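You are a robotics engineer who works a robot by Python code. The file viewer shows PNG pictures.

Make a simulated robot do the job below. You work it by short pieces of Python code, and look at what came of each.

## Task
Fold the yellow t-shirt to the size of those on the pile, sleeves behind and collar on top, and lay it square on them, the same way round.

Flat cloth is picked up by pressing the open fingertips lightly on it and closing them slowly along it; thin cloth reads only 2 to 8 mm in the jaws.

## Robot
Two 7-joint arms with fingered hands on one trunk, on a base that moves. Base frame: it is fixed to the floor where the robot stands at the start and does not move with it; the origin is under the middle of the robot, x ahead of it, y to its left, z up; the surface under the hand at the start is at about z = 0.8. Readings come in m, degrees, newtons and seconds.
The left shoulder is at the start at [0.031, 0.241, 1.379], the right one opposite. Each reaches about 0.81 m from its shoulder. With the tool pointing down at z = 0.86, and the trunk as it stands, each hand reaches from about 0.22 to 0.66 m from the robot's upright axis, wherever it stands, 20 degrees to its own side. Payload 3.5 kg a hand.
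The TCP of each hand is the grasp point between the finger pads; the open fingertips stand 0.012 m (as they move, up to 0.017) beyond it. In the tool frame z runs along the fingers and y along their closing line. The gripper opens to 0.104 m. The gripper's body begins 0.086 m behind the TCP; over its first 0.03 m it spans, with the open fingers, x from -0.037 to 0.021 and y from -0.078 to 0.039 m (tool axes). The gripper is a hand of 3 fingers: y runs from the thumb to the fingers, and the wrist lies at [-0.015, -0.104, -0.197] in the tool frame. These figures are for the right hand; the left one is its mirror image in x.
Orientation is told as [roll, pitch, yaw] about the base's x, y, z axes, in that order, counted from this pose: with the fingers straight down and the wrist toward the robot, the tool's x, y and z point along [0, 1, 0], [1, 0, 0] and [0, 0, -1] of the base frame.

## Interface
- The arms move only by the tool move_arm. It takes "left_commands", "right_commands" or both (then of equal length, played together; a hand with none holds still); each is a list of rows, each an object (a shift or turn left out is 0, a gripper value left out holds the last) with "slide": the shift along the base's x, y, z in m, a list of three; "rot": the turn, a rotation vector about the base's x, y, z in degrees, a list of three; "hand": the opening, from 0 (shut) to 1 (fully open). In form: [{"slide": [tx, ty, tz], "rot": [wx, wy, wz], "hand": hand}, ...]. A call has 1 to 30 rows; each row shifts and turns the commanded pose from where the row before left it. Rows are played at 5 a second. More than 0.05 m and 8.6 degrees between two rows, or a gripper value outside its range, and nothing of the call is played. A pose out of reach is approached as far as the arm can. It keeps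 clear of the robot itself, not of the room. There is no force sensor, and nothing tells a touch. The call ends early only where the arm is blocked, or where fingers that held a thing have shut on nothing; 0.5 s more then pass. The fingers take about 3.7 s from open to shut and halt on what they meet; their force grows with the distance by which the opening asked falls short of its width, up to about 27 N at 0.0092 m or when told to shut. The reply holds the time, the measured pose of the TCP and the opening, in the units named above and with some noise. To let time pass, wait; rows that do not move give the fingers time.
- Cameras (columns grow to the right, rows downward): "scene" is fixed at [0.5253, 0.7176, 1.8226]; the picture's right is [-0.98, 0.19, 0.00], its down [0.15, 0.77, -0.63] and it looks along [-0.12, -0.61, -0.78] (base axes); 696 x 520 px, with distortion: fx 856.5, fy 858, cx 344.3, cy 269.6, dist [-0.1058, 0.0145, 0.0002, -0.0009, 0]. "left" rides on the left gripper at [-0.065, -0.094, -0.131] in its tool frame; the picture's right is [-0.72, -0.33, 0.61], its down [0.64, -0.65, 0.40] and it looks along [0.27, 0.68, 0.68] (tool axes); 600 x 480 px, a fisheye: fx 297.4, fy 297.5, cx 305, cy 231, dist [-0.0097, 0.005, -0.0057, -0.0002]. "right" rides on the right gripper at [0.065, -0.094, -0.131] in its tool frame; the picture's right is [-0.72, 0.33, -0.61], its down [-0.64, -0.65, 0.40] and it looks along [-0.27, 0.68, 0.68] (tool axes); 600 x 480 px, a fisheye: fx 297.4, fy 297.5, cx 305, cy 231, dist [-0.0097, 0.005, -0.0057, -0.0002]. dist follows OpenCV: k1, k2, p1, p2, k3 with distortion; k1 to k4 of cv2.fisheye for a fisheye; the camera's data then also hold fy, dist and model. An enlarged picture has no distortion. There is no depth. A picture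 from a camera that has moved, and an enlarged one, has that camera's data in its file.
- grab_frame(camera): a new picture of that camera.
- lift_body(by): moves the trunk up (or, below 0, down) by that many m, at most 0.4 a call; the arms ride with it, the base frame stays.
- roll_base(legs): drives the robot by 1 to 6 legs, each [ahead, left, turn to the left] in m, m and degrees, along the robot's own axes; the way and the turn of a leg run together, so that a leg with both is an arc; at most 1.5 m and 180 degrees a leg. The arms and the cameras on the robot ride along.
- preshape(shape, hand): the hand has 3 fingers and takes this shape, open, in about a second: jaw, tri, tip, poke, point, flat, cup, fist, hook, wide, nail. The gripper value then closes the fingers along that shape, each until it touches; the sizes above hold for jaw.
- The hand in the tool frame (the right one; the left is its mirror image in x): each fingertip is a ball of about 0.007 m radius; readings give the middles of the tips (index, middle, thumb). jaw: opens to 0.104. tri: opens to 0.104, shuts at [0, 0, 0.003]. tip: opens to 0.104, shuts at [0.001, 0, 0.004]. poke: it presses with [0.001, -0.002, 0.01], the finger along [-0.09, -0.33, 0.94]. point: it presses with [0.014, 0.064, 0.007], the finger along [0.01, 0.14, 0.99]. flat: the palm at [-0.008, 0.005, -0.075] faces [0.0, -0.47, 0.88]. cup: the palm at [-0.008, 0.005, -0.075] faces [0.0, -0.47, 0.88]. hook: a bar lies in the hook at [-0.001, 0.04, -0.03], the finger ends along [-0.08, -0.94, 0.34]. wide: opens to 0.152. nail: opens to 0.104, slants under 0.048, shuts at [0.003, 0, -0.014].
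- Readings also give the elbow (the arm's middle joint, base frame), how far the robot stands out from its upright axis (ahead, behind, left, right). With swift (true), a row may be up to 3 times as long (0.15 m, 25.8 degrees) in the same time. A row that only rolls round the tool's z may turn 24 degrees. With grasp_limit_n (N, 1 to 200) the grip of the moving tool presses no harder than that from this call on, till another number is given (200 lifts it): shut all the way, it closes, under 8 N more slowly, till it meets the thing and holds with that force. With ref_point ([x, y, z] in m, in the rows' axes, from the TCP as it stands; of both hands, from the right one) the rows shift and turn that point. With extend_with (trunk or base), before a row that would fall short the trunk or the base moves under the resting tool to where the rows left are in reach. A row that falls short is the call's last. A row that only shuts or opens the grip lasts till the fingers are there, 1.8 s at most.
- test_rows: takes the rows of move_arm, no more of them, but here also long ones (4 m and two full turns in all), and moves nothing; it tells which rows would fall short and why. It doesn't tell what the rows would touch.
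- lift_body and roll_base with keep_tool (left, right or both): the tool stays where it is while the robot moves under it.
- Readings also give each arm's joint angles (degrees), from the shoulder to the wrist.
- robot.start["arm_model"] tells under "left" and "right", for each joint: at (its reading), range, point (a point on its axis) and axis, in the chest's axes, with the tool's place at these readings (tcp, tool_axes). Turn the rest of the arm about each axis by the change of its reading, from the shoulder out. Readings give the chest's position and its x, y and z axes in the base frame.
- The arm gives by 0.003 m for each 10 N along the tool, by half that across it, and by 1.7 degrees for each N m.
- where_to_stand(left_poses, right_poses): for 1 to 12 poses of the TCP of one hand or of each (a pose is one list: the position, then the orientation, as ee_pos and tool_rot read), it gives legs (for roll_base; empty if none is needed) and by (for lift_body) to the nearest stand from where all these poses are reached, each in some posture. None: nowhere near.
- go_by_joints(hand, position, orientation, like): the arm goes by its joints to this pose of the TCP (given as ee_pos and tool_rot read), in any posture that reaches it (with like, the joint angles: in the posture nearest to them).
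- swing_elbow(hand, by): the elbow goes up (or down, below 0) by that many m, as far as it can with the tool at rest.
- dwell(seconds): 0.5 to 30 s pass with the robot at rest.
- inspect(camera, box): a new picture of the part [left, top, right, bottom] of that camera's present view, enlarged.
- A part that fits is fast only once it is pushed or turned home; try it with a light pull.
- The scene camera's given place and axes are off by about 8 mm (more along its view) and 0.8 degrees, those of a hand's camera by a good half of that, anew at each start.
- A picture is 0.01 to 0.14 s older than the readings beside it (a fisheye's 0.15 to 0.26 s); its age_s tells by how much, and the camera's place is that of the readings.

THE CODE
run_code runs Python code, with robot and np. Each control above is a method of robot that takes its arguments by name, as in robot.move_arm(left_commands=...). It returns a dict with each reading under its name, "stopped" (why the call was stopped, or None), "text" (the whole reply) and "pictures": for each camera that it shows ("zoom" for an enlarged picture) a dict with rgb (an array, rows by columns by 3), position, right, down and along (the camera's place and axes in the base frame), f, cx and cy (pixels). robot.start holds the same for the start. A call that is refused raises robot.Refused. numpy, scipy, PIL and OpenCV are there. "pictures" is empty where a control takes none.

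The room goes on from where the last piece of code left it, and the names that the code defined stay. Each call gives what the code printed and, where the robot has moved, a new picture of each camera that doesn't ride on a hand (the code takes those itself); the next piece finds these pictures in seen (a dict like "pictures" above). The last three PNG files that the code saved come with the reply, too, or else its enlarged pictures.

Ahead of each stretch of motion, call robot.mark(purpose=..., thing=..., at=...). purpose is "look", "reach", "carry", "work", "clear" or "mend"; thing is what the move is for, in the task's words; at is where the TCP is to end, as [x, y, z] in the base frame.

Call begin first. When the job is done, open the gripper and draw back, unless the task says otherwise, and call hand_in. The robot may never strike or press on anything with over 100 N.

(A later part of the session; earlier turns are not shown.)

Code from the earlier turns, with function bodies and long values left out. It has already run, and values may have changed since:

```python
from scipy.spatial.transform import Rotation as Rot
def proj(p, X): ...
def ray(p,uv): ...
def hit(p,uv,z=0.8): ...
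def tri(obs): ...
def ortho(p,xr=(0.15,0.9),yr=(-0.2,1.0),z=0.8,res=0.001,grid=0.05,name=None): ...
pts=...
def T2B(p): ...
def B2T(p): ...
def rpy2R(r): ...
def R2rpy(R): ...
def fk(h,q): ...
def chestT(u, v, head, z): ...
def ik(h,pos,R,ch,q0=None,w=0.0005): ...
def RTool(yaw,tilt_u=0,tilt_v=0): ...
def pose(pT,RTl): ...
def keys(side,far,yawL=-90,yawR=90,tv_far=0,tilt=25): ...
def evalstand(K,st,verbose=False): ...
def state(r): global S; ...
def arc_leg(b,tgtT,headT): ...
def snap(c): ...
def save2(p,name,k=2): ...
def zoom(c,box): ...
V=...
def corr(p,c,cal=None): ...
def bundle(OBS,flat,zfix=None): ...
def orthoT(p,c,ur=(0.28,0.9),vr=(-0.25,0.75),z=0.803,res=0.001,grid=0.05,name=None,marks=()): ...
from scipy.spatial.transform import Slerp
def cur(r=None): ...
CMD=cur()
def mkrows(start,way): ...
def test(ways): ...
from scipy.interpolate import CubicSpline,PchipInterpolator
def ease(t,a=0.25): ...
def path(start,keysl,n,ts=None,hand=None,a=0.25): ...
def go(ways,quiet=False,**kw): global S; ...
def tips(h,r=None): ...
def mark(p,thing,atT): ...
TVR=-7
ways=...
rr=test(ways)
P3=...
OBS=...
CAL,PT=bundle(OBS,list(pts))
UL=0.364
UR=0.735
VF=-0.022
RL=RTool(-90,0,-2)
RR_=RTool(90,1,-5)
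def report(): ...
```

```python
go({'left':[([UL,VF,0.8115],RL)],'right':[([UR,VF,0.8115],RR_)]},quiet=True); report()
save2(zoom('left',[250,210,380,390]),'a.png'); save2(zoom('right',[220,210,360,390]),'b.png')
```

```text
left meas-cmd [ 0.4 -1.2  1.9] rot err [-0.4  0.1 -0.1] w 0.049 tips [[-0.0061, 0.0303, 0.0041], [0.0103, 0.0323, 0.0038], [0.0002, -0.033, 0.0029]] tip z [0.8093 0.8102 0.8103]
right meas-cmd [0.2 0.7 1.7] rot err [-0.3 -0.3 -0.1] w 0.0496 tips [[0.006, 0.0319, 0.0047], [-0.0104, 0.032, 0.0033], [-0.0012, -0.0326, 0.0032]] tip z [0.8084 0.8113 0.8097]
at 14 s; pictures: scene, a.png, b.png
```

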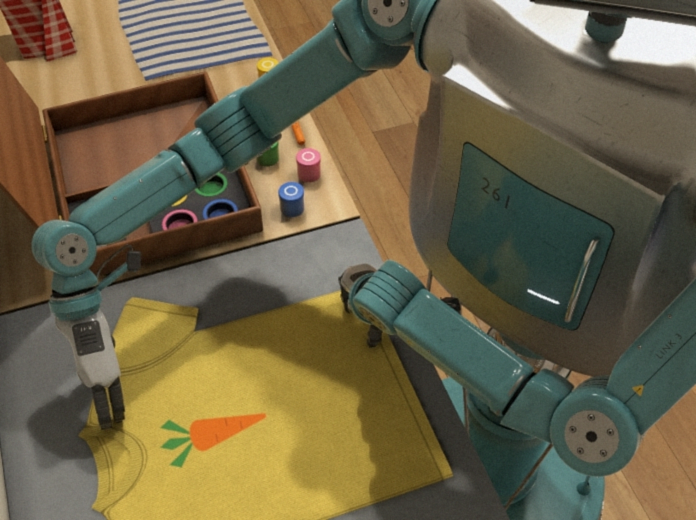

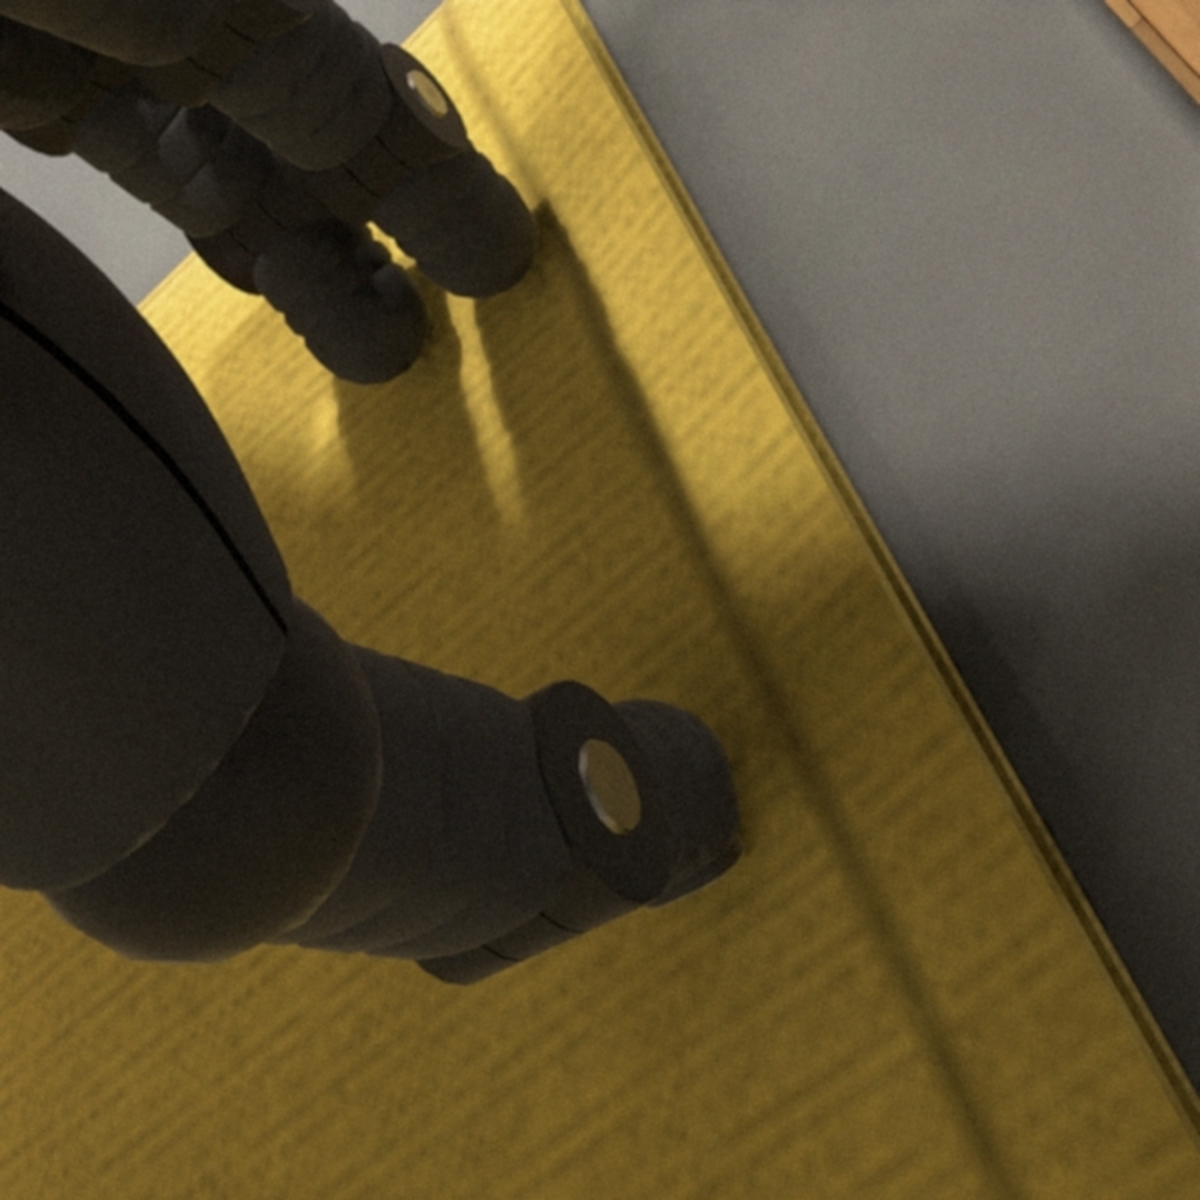

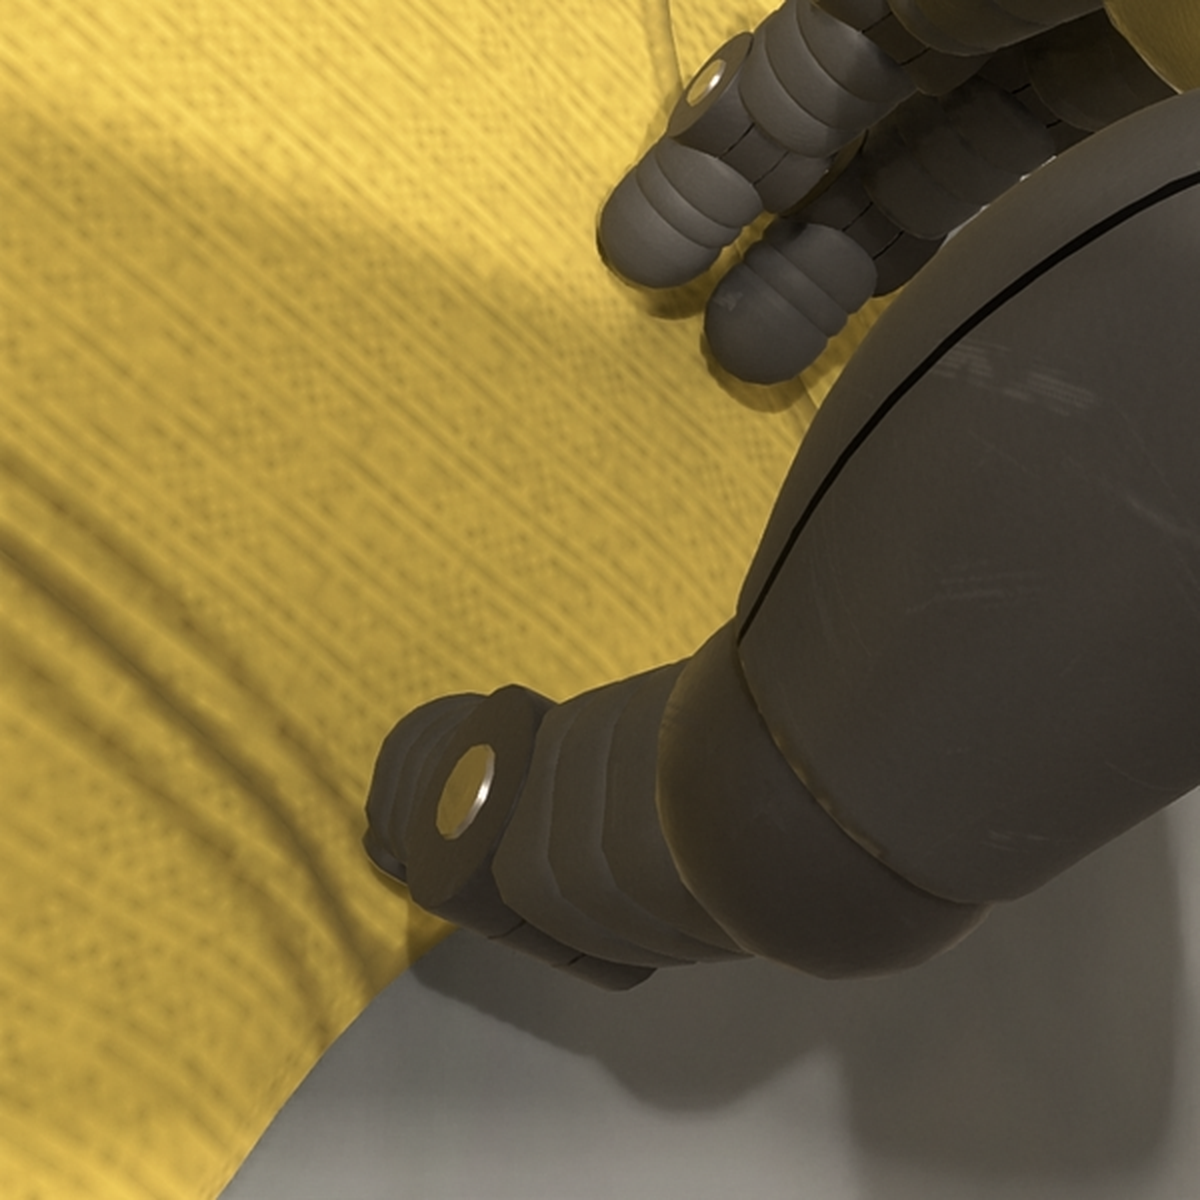

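```python
mark('work','yellow t-shirt',[UR,VF,0.812])
hs=list(np.linspace(0.48,0,13)[1:])+[0,0]
go({'left':path(CMD['left'],[([UL,VF,0.812],RL)],14,hand=hs),'right':path(CMD['right'],[([UR,VF,0.812],RR_)],14,hand=hs)},quiet=True); report()
save2(zoom('left',[230,180,400,390]),'a.png'); save2(zoom('right',[200,190,380,390]),'b.png')
```

```text
left meas-cmd [ 0.9 -1.7  1.3] rot err [-0.3 -0.  -0. ] w 0.0048 tips [[-0.0052, 0.0081, 0.0032], [0.0111, 0.0053, 0.0021], [-0.0009, -0.006, 0.0007]] tip z [0.81   0.8116 0.8125]
right meas-cmd [0.2 0.2 0.6] rot err [-0.  -0.2 -0.1] w 0.0045 tips [[0.0057, 0.0081, 0.0039], [-0.0118, 0.0061, 0.0012], [-0.0003, -0.0034, 0.0002]] tip z [0.8083 0.8126 0.8124]
at 17 s; pictures: scene, a.png, b.png
```

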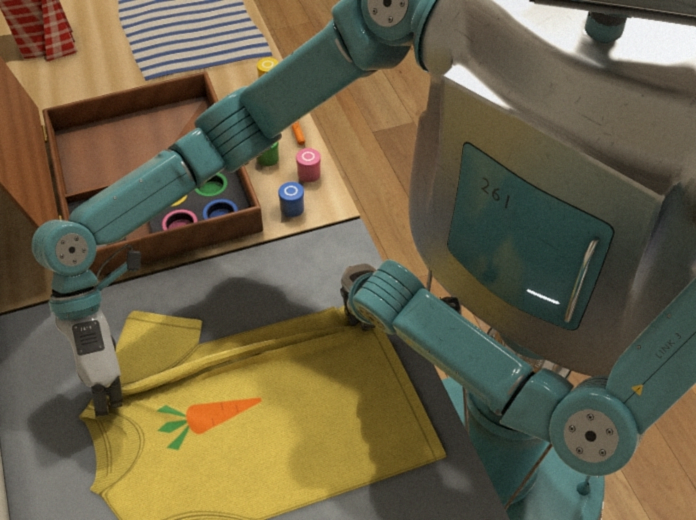

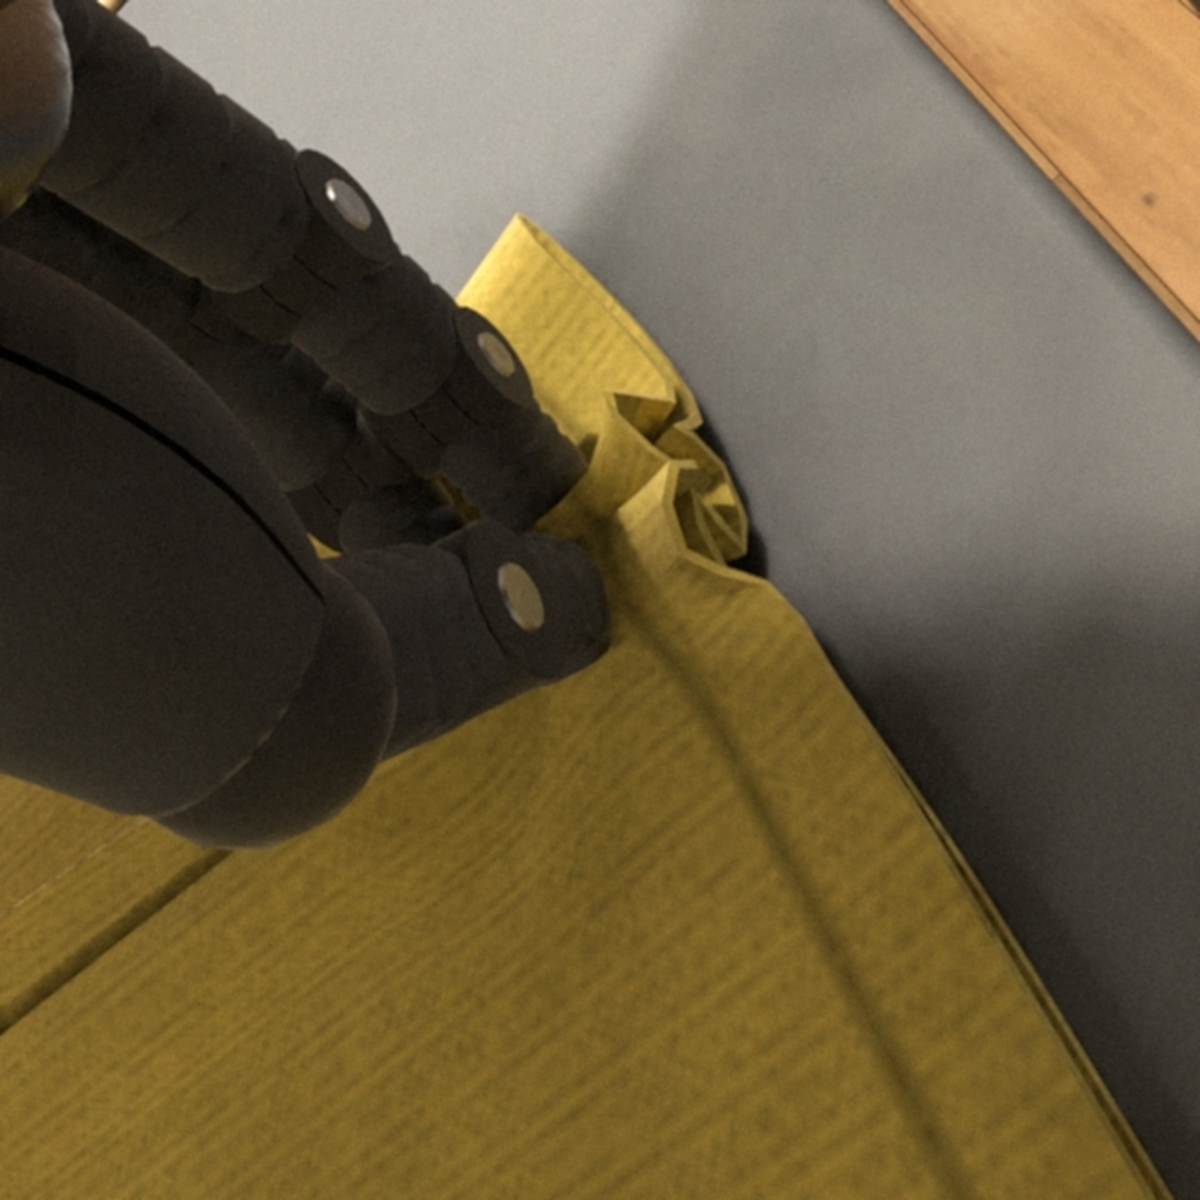

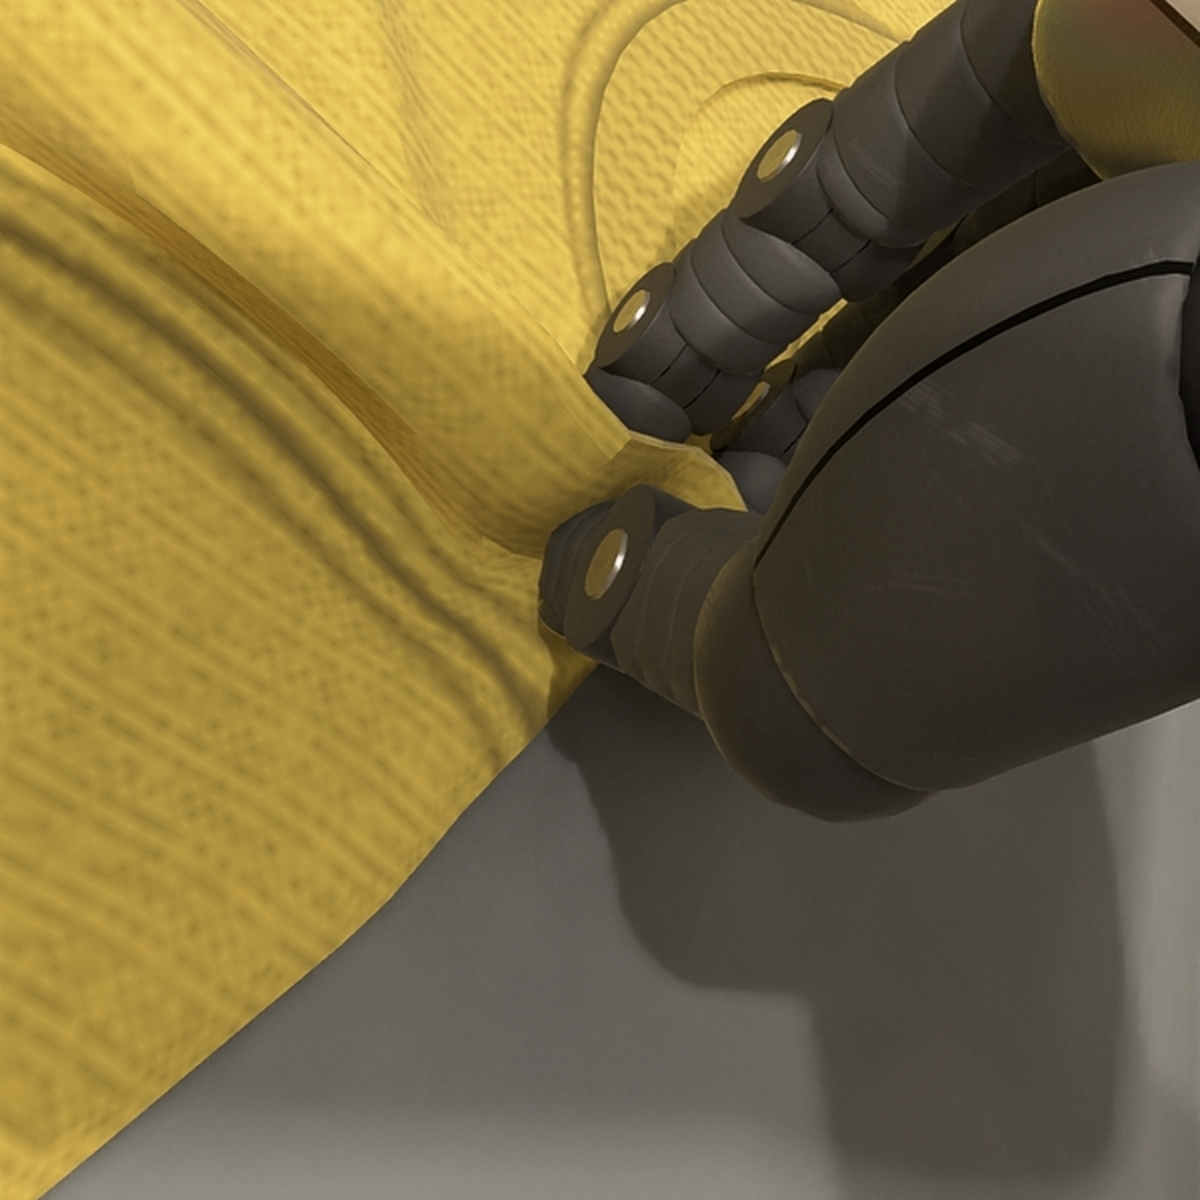

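```python
mark('work','yellow t-shirt',[UR,VF+0.15,0.975])
def fold_keys(u,yaw,tv,s,vf,dh,du=0):
    return [([u+du,vf+s*d,0.812+h],RTool(yaw,s*t,tv)) for d,h,t in dh]
up=[(0.012,0.035,0),(0.07,0.11,0),(0.15,0.163,0)]
go({'left':path(CMD['left'],fold_keys(UL,-90,-2,1,VF,up,-0.001),14,ts=[0,0.2,0.6,1]),'right':path(CMD['right'],fold_keys(UR,90,-5,1,VF,up,0.001),14,ts=[0,0.2,0.6,1])})
save2(snap('left'),'l.png'); save2(snap('right'),'r.png')
```

```text
left T [0.3638 0.1282 0.973 ] rot [1.9, -0.1, -81.8] w 0.0 q [60.9, 18.2, -69.7, 118.3, 79.5, -77.7, -29.1] elbowT [0.22 0.45 1.08]
right T [0.7363 0.1285 0.973 ] rot [-4.7, 0.1, 98.2] w 0.0022 q [56.9, 25.7, -25.7, 70.9, 62.2, -82.5, -45.6] elbowT [ 0.53 -0.14  1.09]
base T [0.105 0.034] 29.0 chest [0.1242, 0.069, 1.2446] t 20.5 stopped None
at 21 s; pictures: scene, l.png, r.png
```

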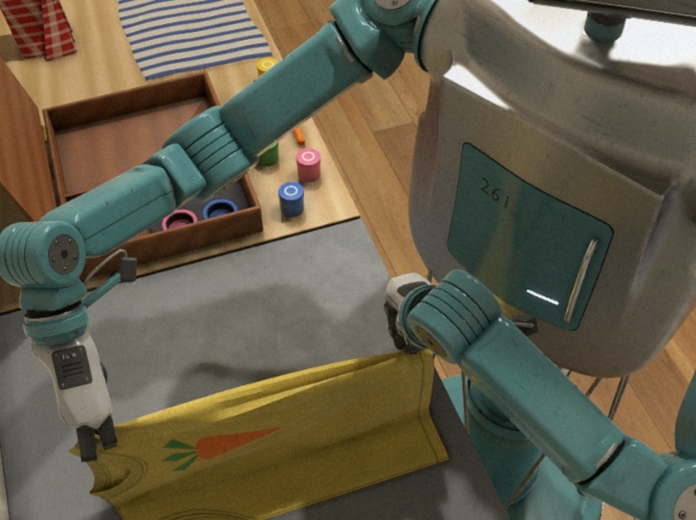

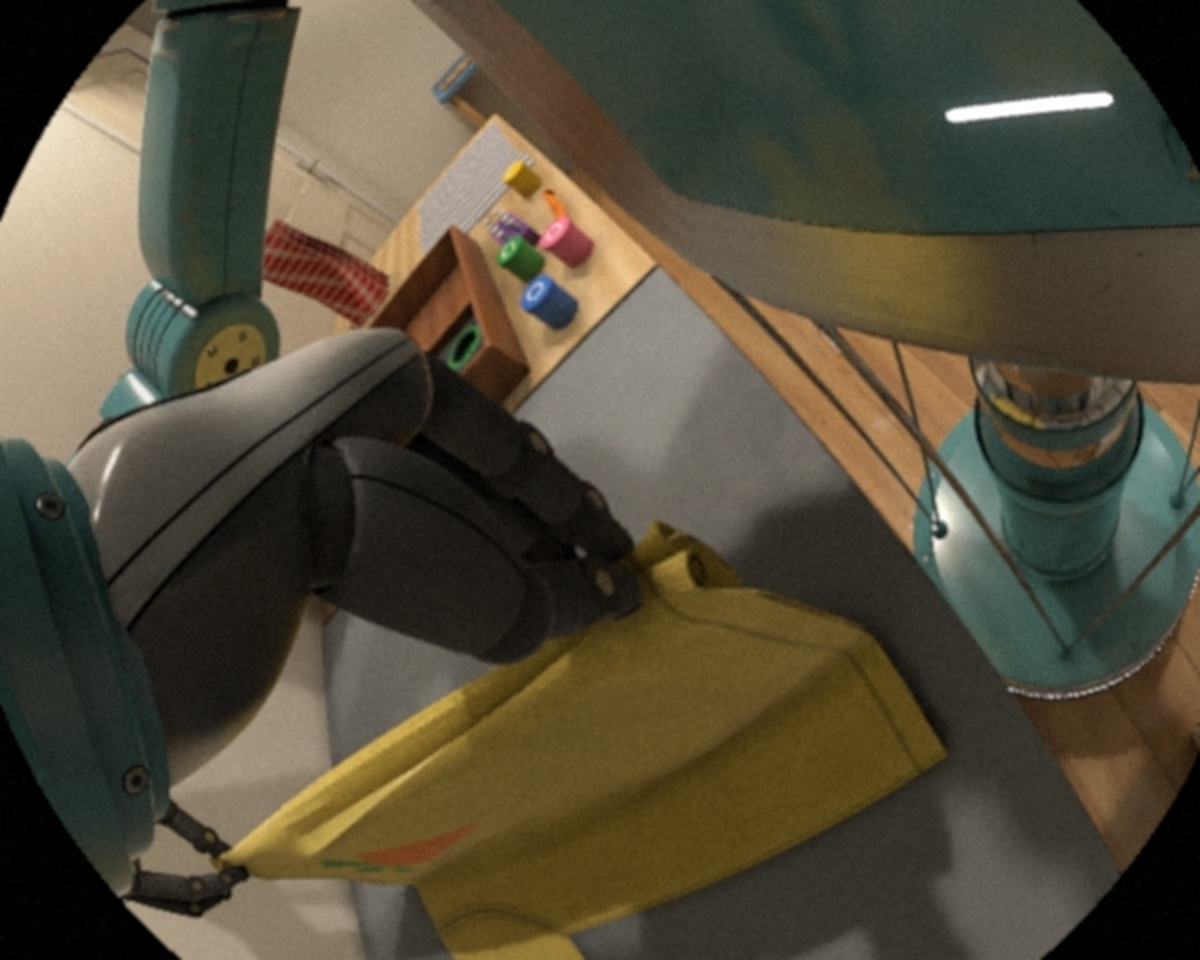

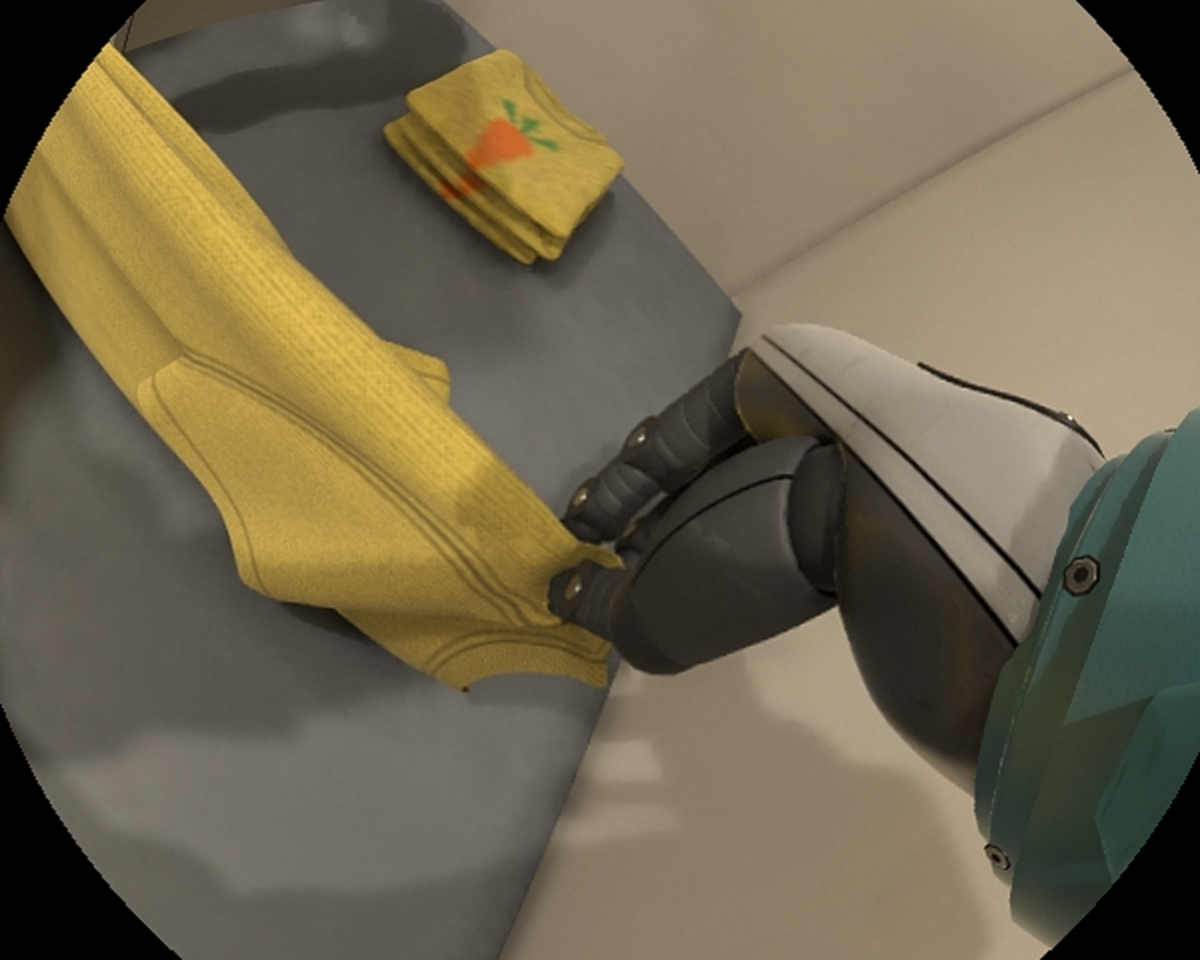

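```python
P4={c:snap(c) for c in ('left','right')}
save2(zoom('left',[290,230,480,400]),'a.png'); ZS=zoom('scene',[340,300,480,500]); save2(ZS,'b.png'); save2(zoom('right',[50,160,320,360]),'c.png')
p=corr(P4['right'],'right')
for nm,uv in (('sleeve top tip',(245,582)),('sleeve bottom tip',(139,387)),('pit',(185,355))):
    w=B2T(ray(p,np.array(uv)/2)); o=B2T(p['position'])
    print(nm,[ (o+w*(z-o[2])/w[2]).round(3) for z in (0.803,0.83,0.86,0.89,0.92)])
print(cur()['right'][0])
```

```text
sleeve top tip [array([0.665, 0.108, 0.803]), array([0.664, 0.101, 0.83 ]), array([0.664, 0.094, 0.86 ]), array([0.664, 0.087, 0.89 ]), array([0.664, 0.081, 0.92 ])]
sleeve bottom tip [array([0.554, 0.141, 0.803]), array([0.564, 0.131, 0.83 ]), array([0.574, 0.121, 0.86 ]), array([0.585, 0.111, 0.89 ]), array([0.596, 0.101, 0.92 ])]
pit [array([0.557, 0.173, 0.803]), array([0.567, 0.161, 0.83 ]), array([0.577, 0.147, 0.86 ]), array([0.588, 0.134, 0.89 ]), array([0.598, 0.121, 0.92 ])]
[0.73625605 0.12846242 0.973     ]
at 21 s; pictures: a.png, b.png, c.png
```

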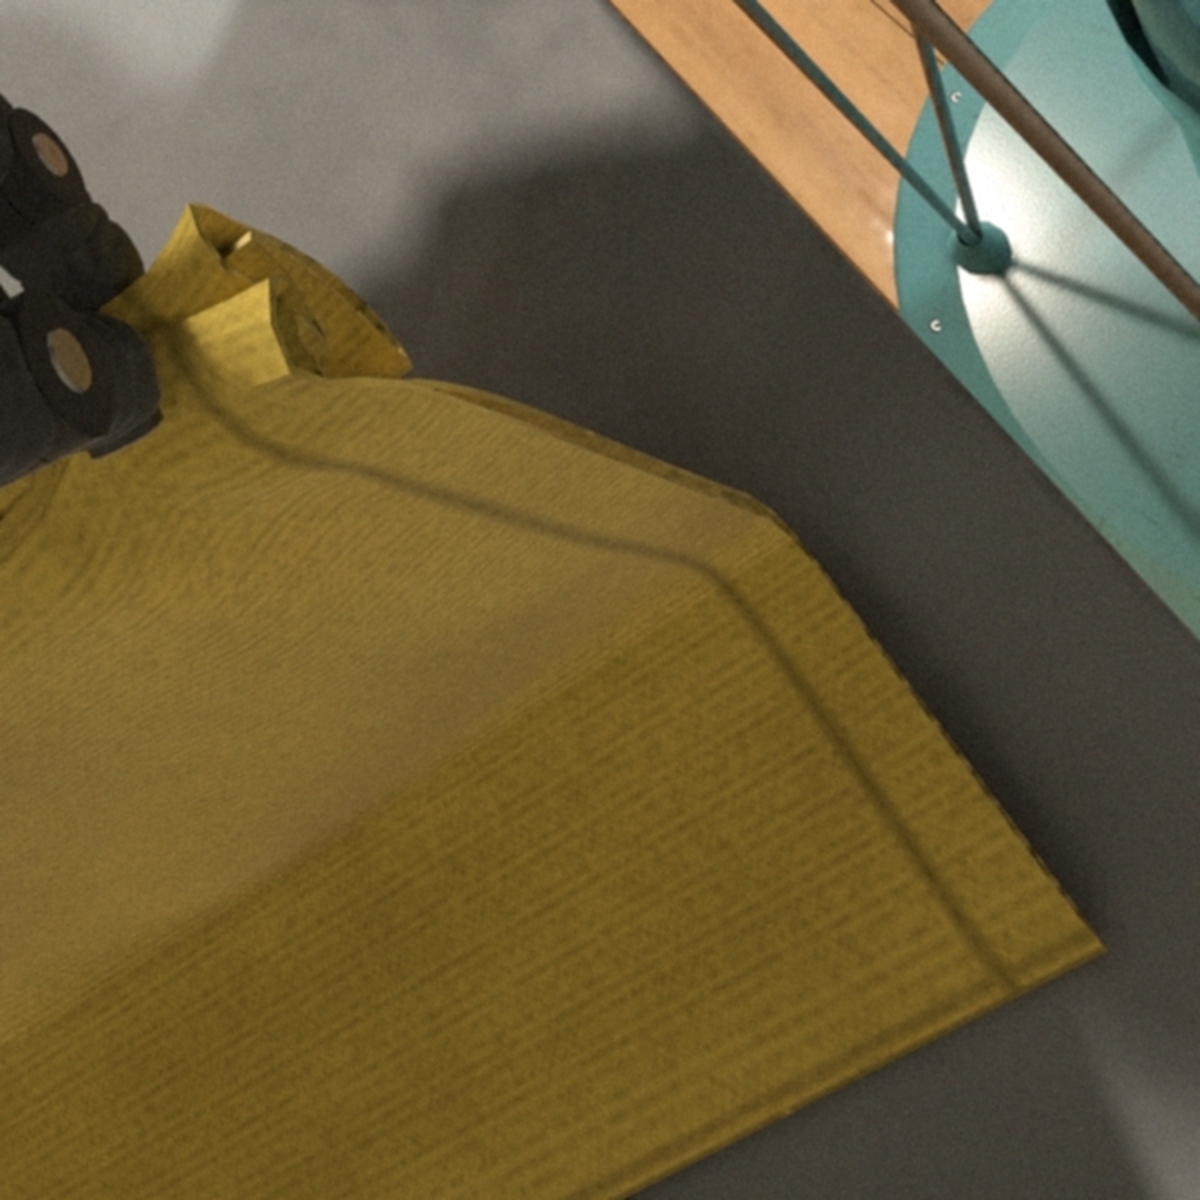

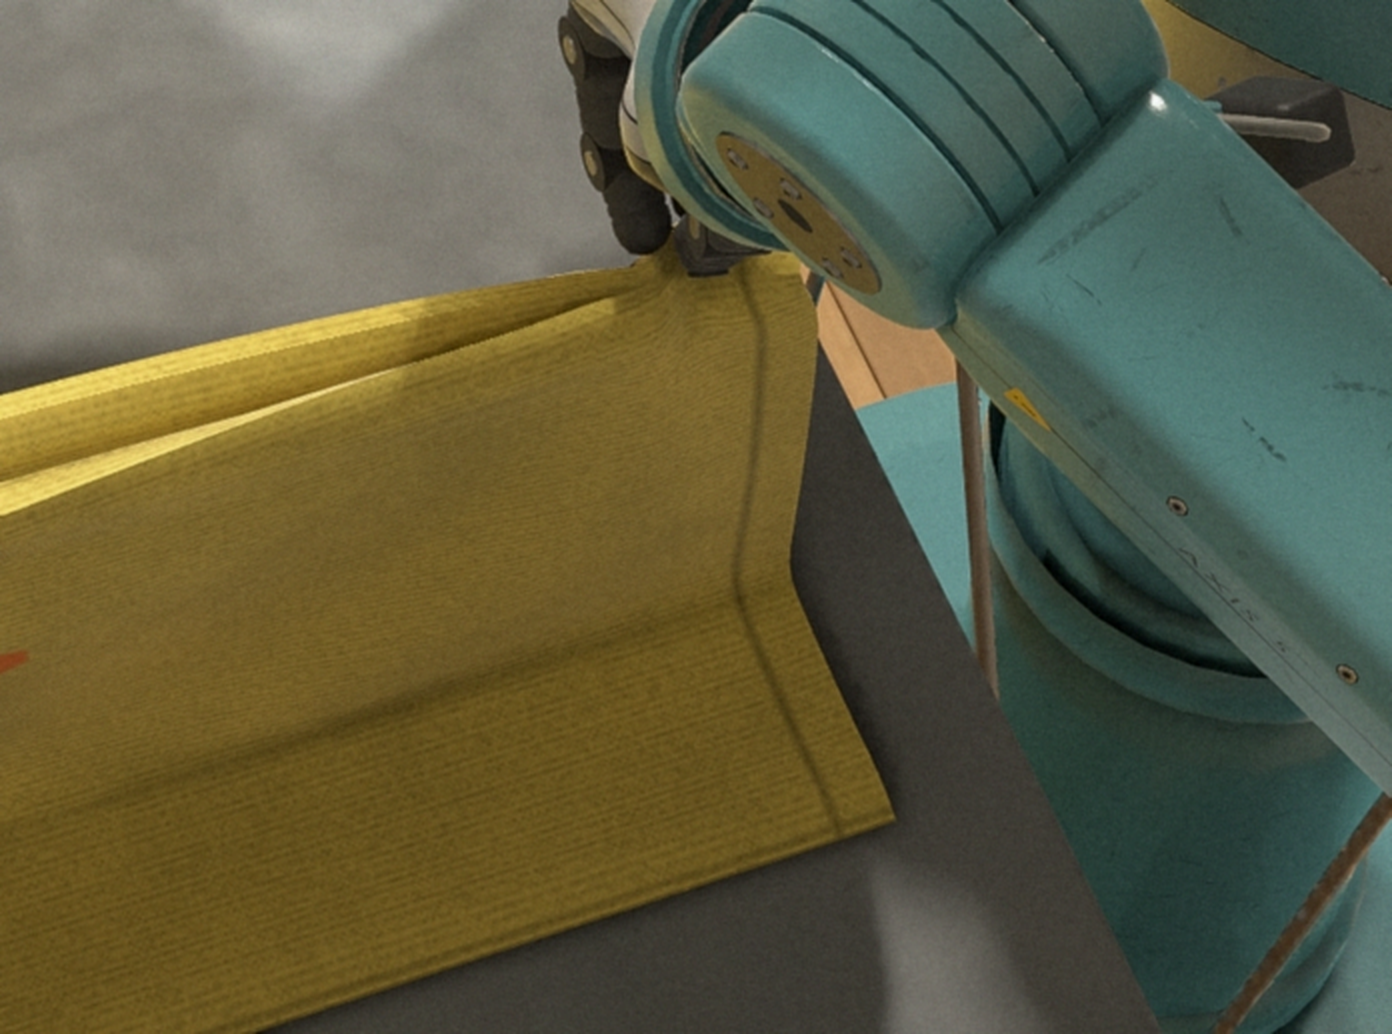

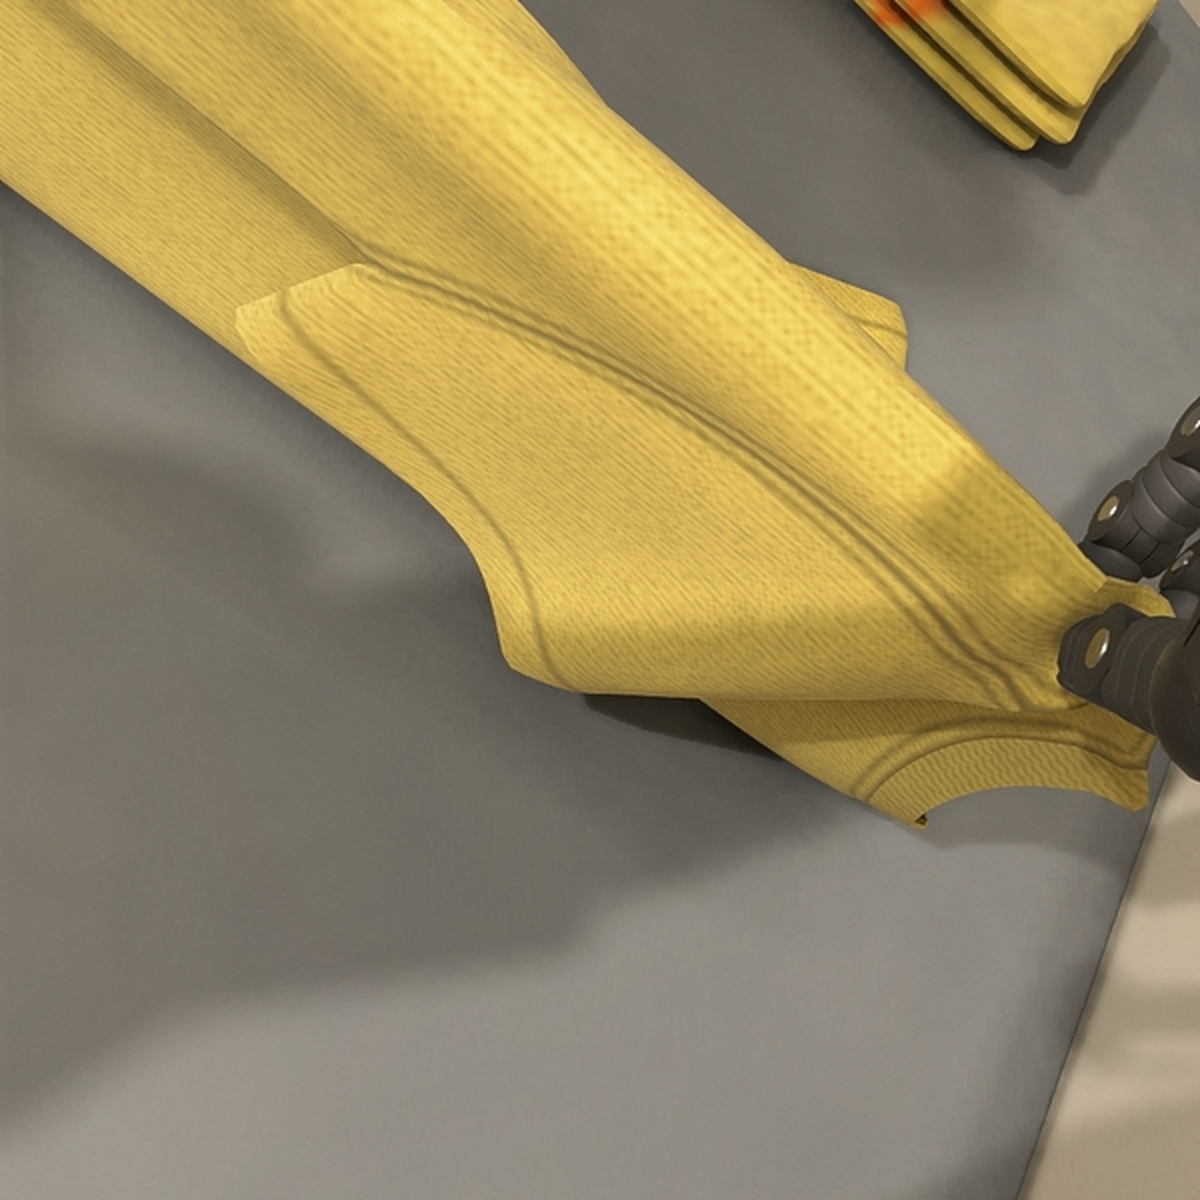

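```python
down=[(0.140,0.128,4),(0.102,0.090,10),(0.057,0.048,16),(0.022,0.024,20),(-0.013,0.009,20)]
ts=[0,0.16,0.39,0.66,0.84,1]
ways={'left':path(CMD['left'],fold_keys(UL,-90,-2,1,VF,down,-0.002),20,ts=ts,a=0.15),'right':path(CMD['right'],fold_keys(UR,90,-5,1,VF,down,0.002),20,ts=ts,a=0.15)}
if 'every row is in reach' in test(ways)['text']:
    mark('work','yellow t-shirt',ways['right'][-1][0])
    go(ways)
    save2(snap('left'),'l.png'); save2(snap('right'),'r.png')
```

```text
every row is in reach
left fingertips at the last pose, as now bent (base frame): [[0.359, 0.01, 0.811], [0.375, 0.016, 0.816], [0.361, 0.023, 0.819]]
right fingertips at the last pose, as now bent (base frame): [[0.727, 0.08, 0.818], [0.746, 0.08, 0.82], [0.736, 0.069, 0.817]]
left T [ 0.3621 -0.0352  0.8199] rot [1.8, 20.1, -82.0] w 0.0 q [50.2, -19.0, -94.8, 80.8, 50.1, -77.0, -20.0] elbowT [0.26 0.25 1.04]
right T [ 0.7371 -0.0343  0.8193] rot [-4.8, -19.8, 98.2] w 0.0022 q [31.3, 34.5, -3.4, 52.7, 90.4, -73.0, -93.3] elbowT [ 0.46 -0.24  1.03]
base T [0.105 0.034] 29.0 chest [0.124, 0.0689, 1.2445] t 25.4 stopped None
at 25 s; pictures: scene, l.png, r.png
```

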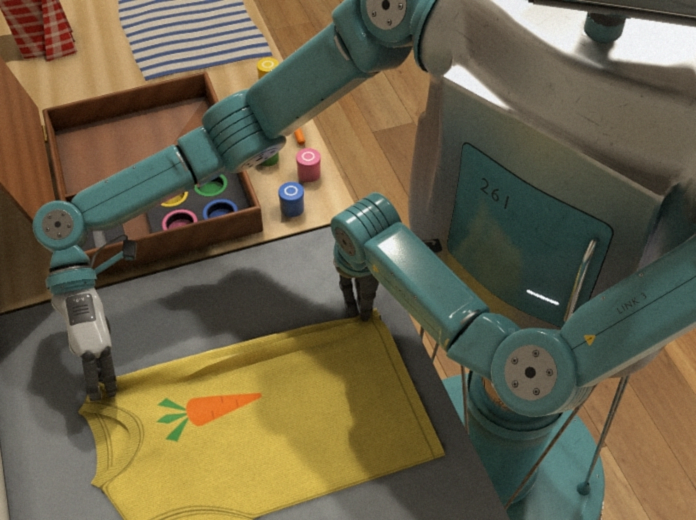

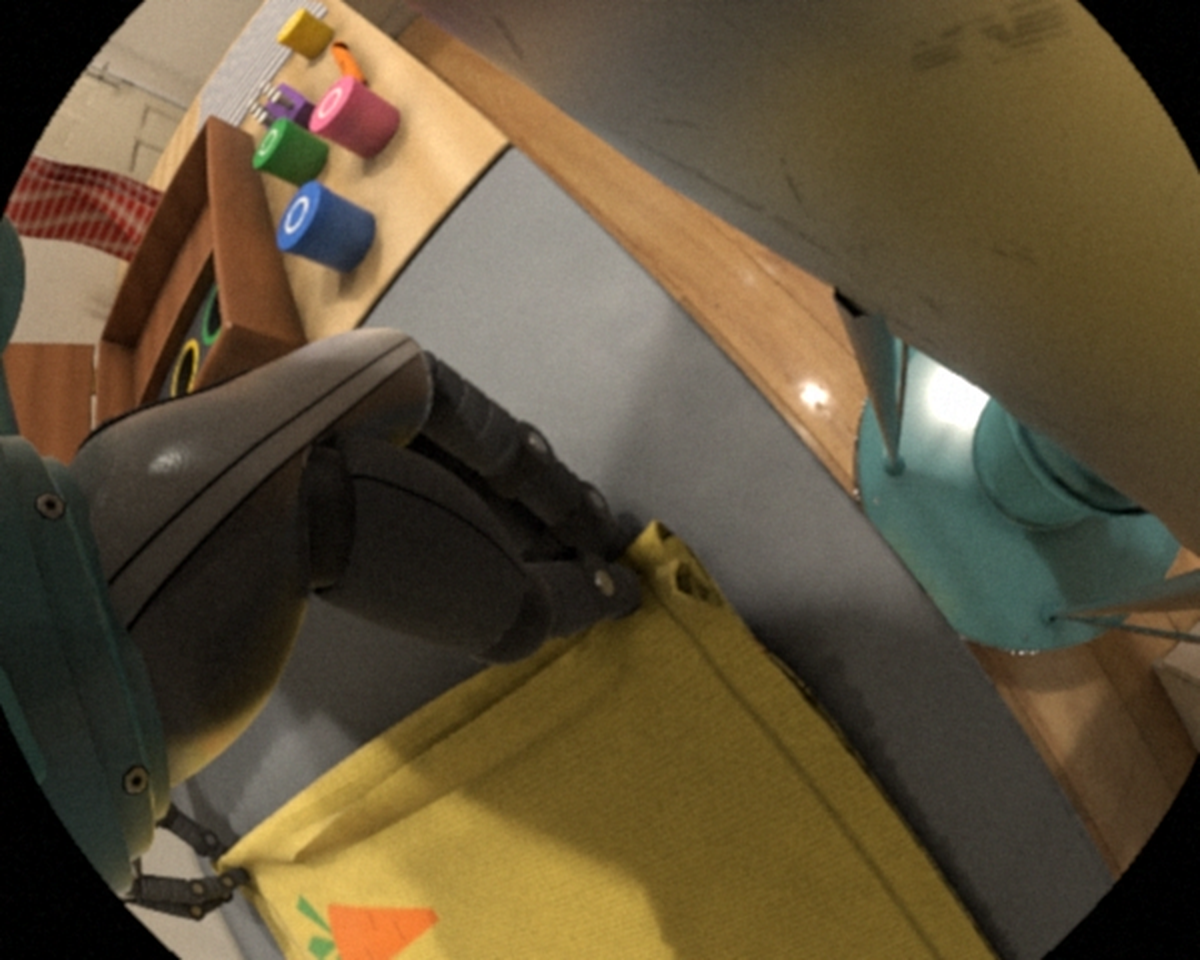

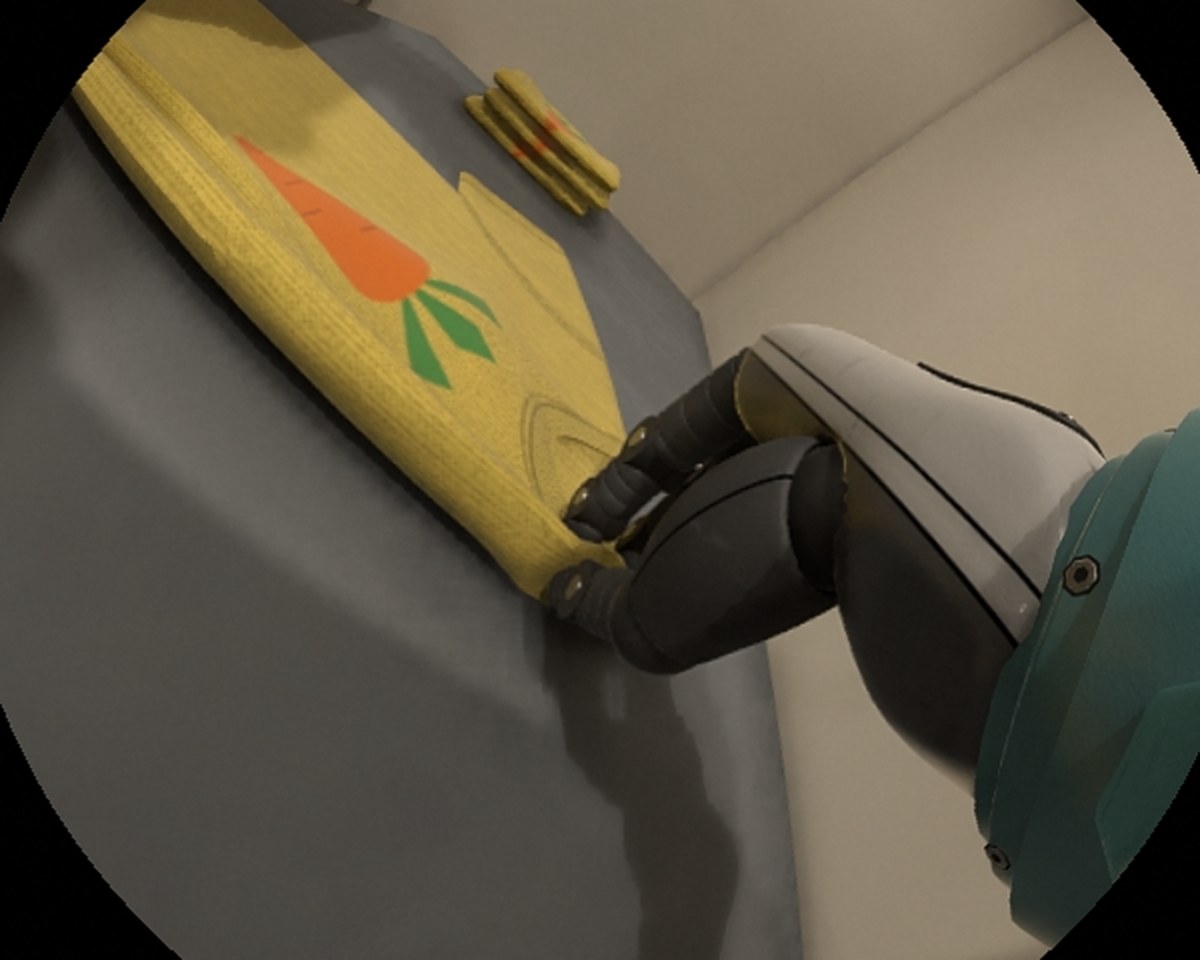

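```python
orthoT(snap('scene'),'scene',(0.3,0.85),(-0.15,0.35),res=0.0006,name='shirt.png')
save2(zoom('left',[290,230,480,420]),'a.png')
```

```text
at 25 s; pictures: shirt.png, a.png
```

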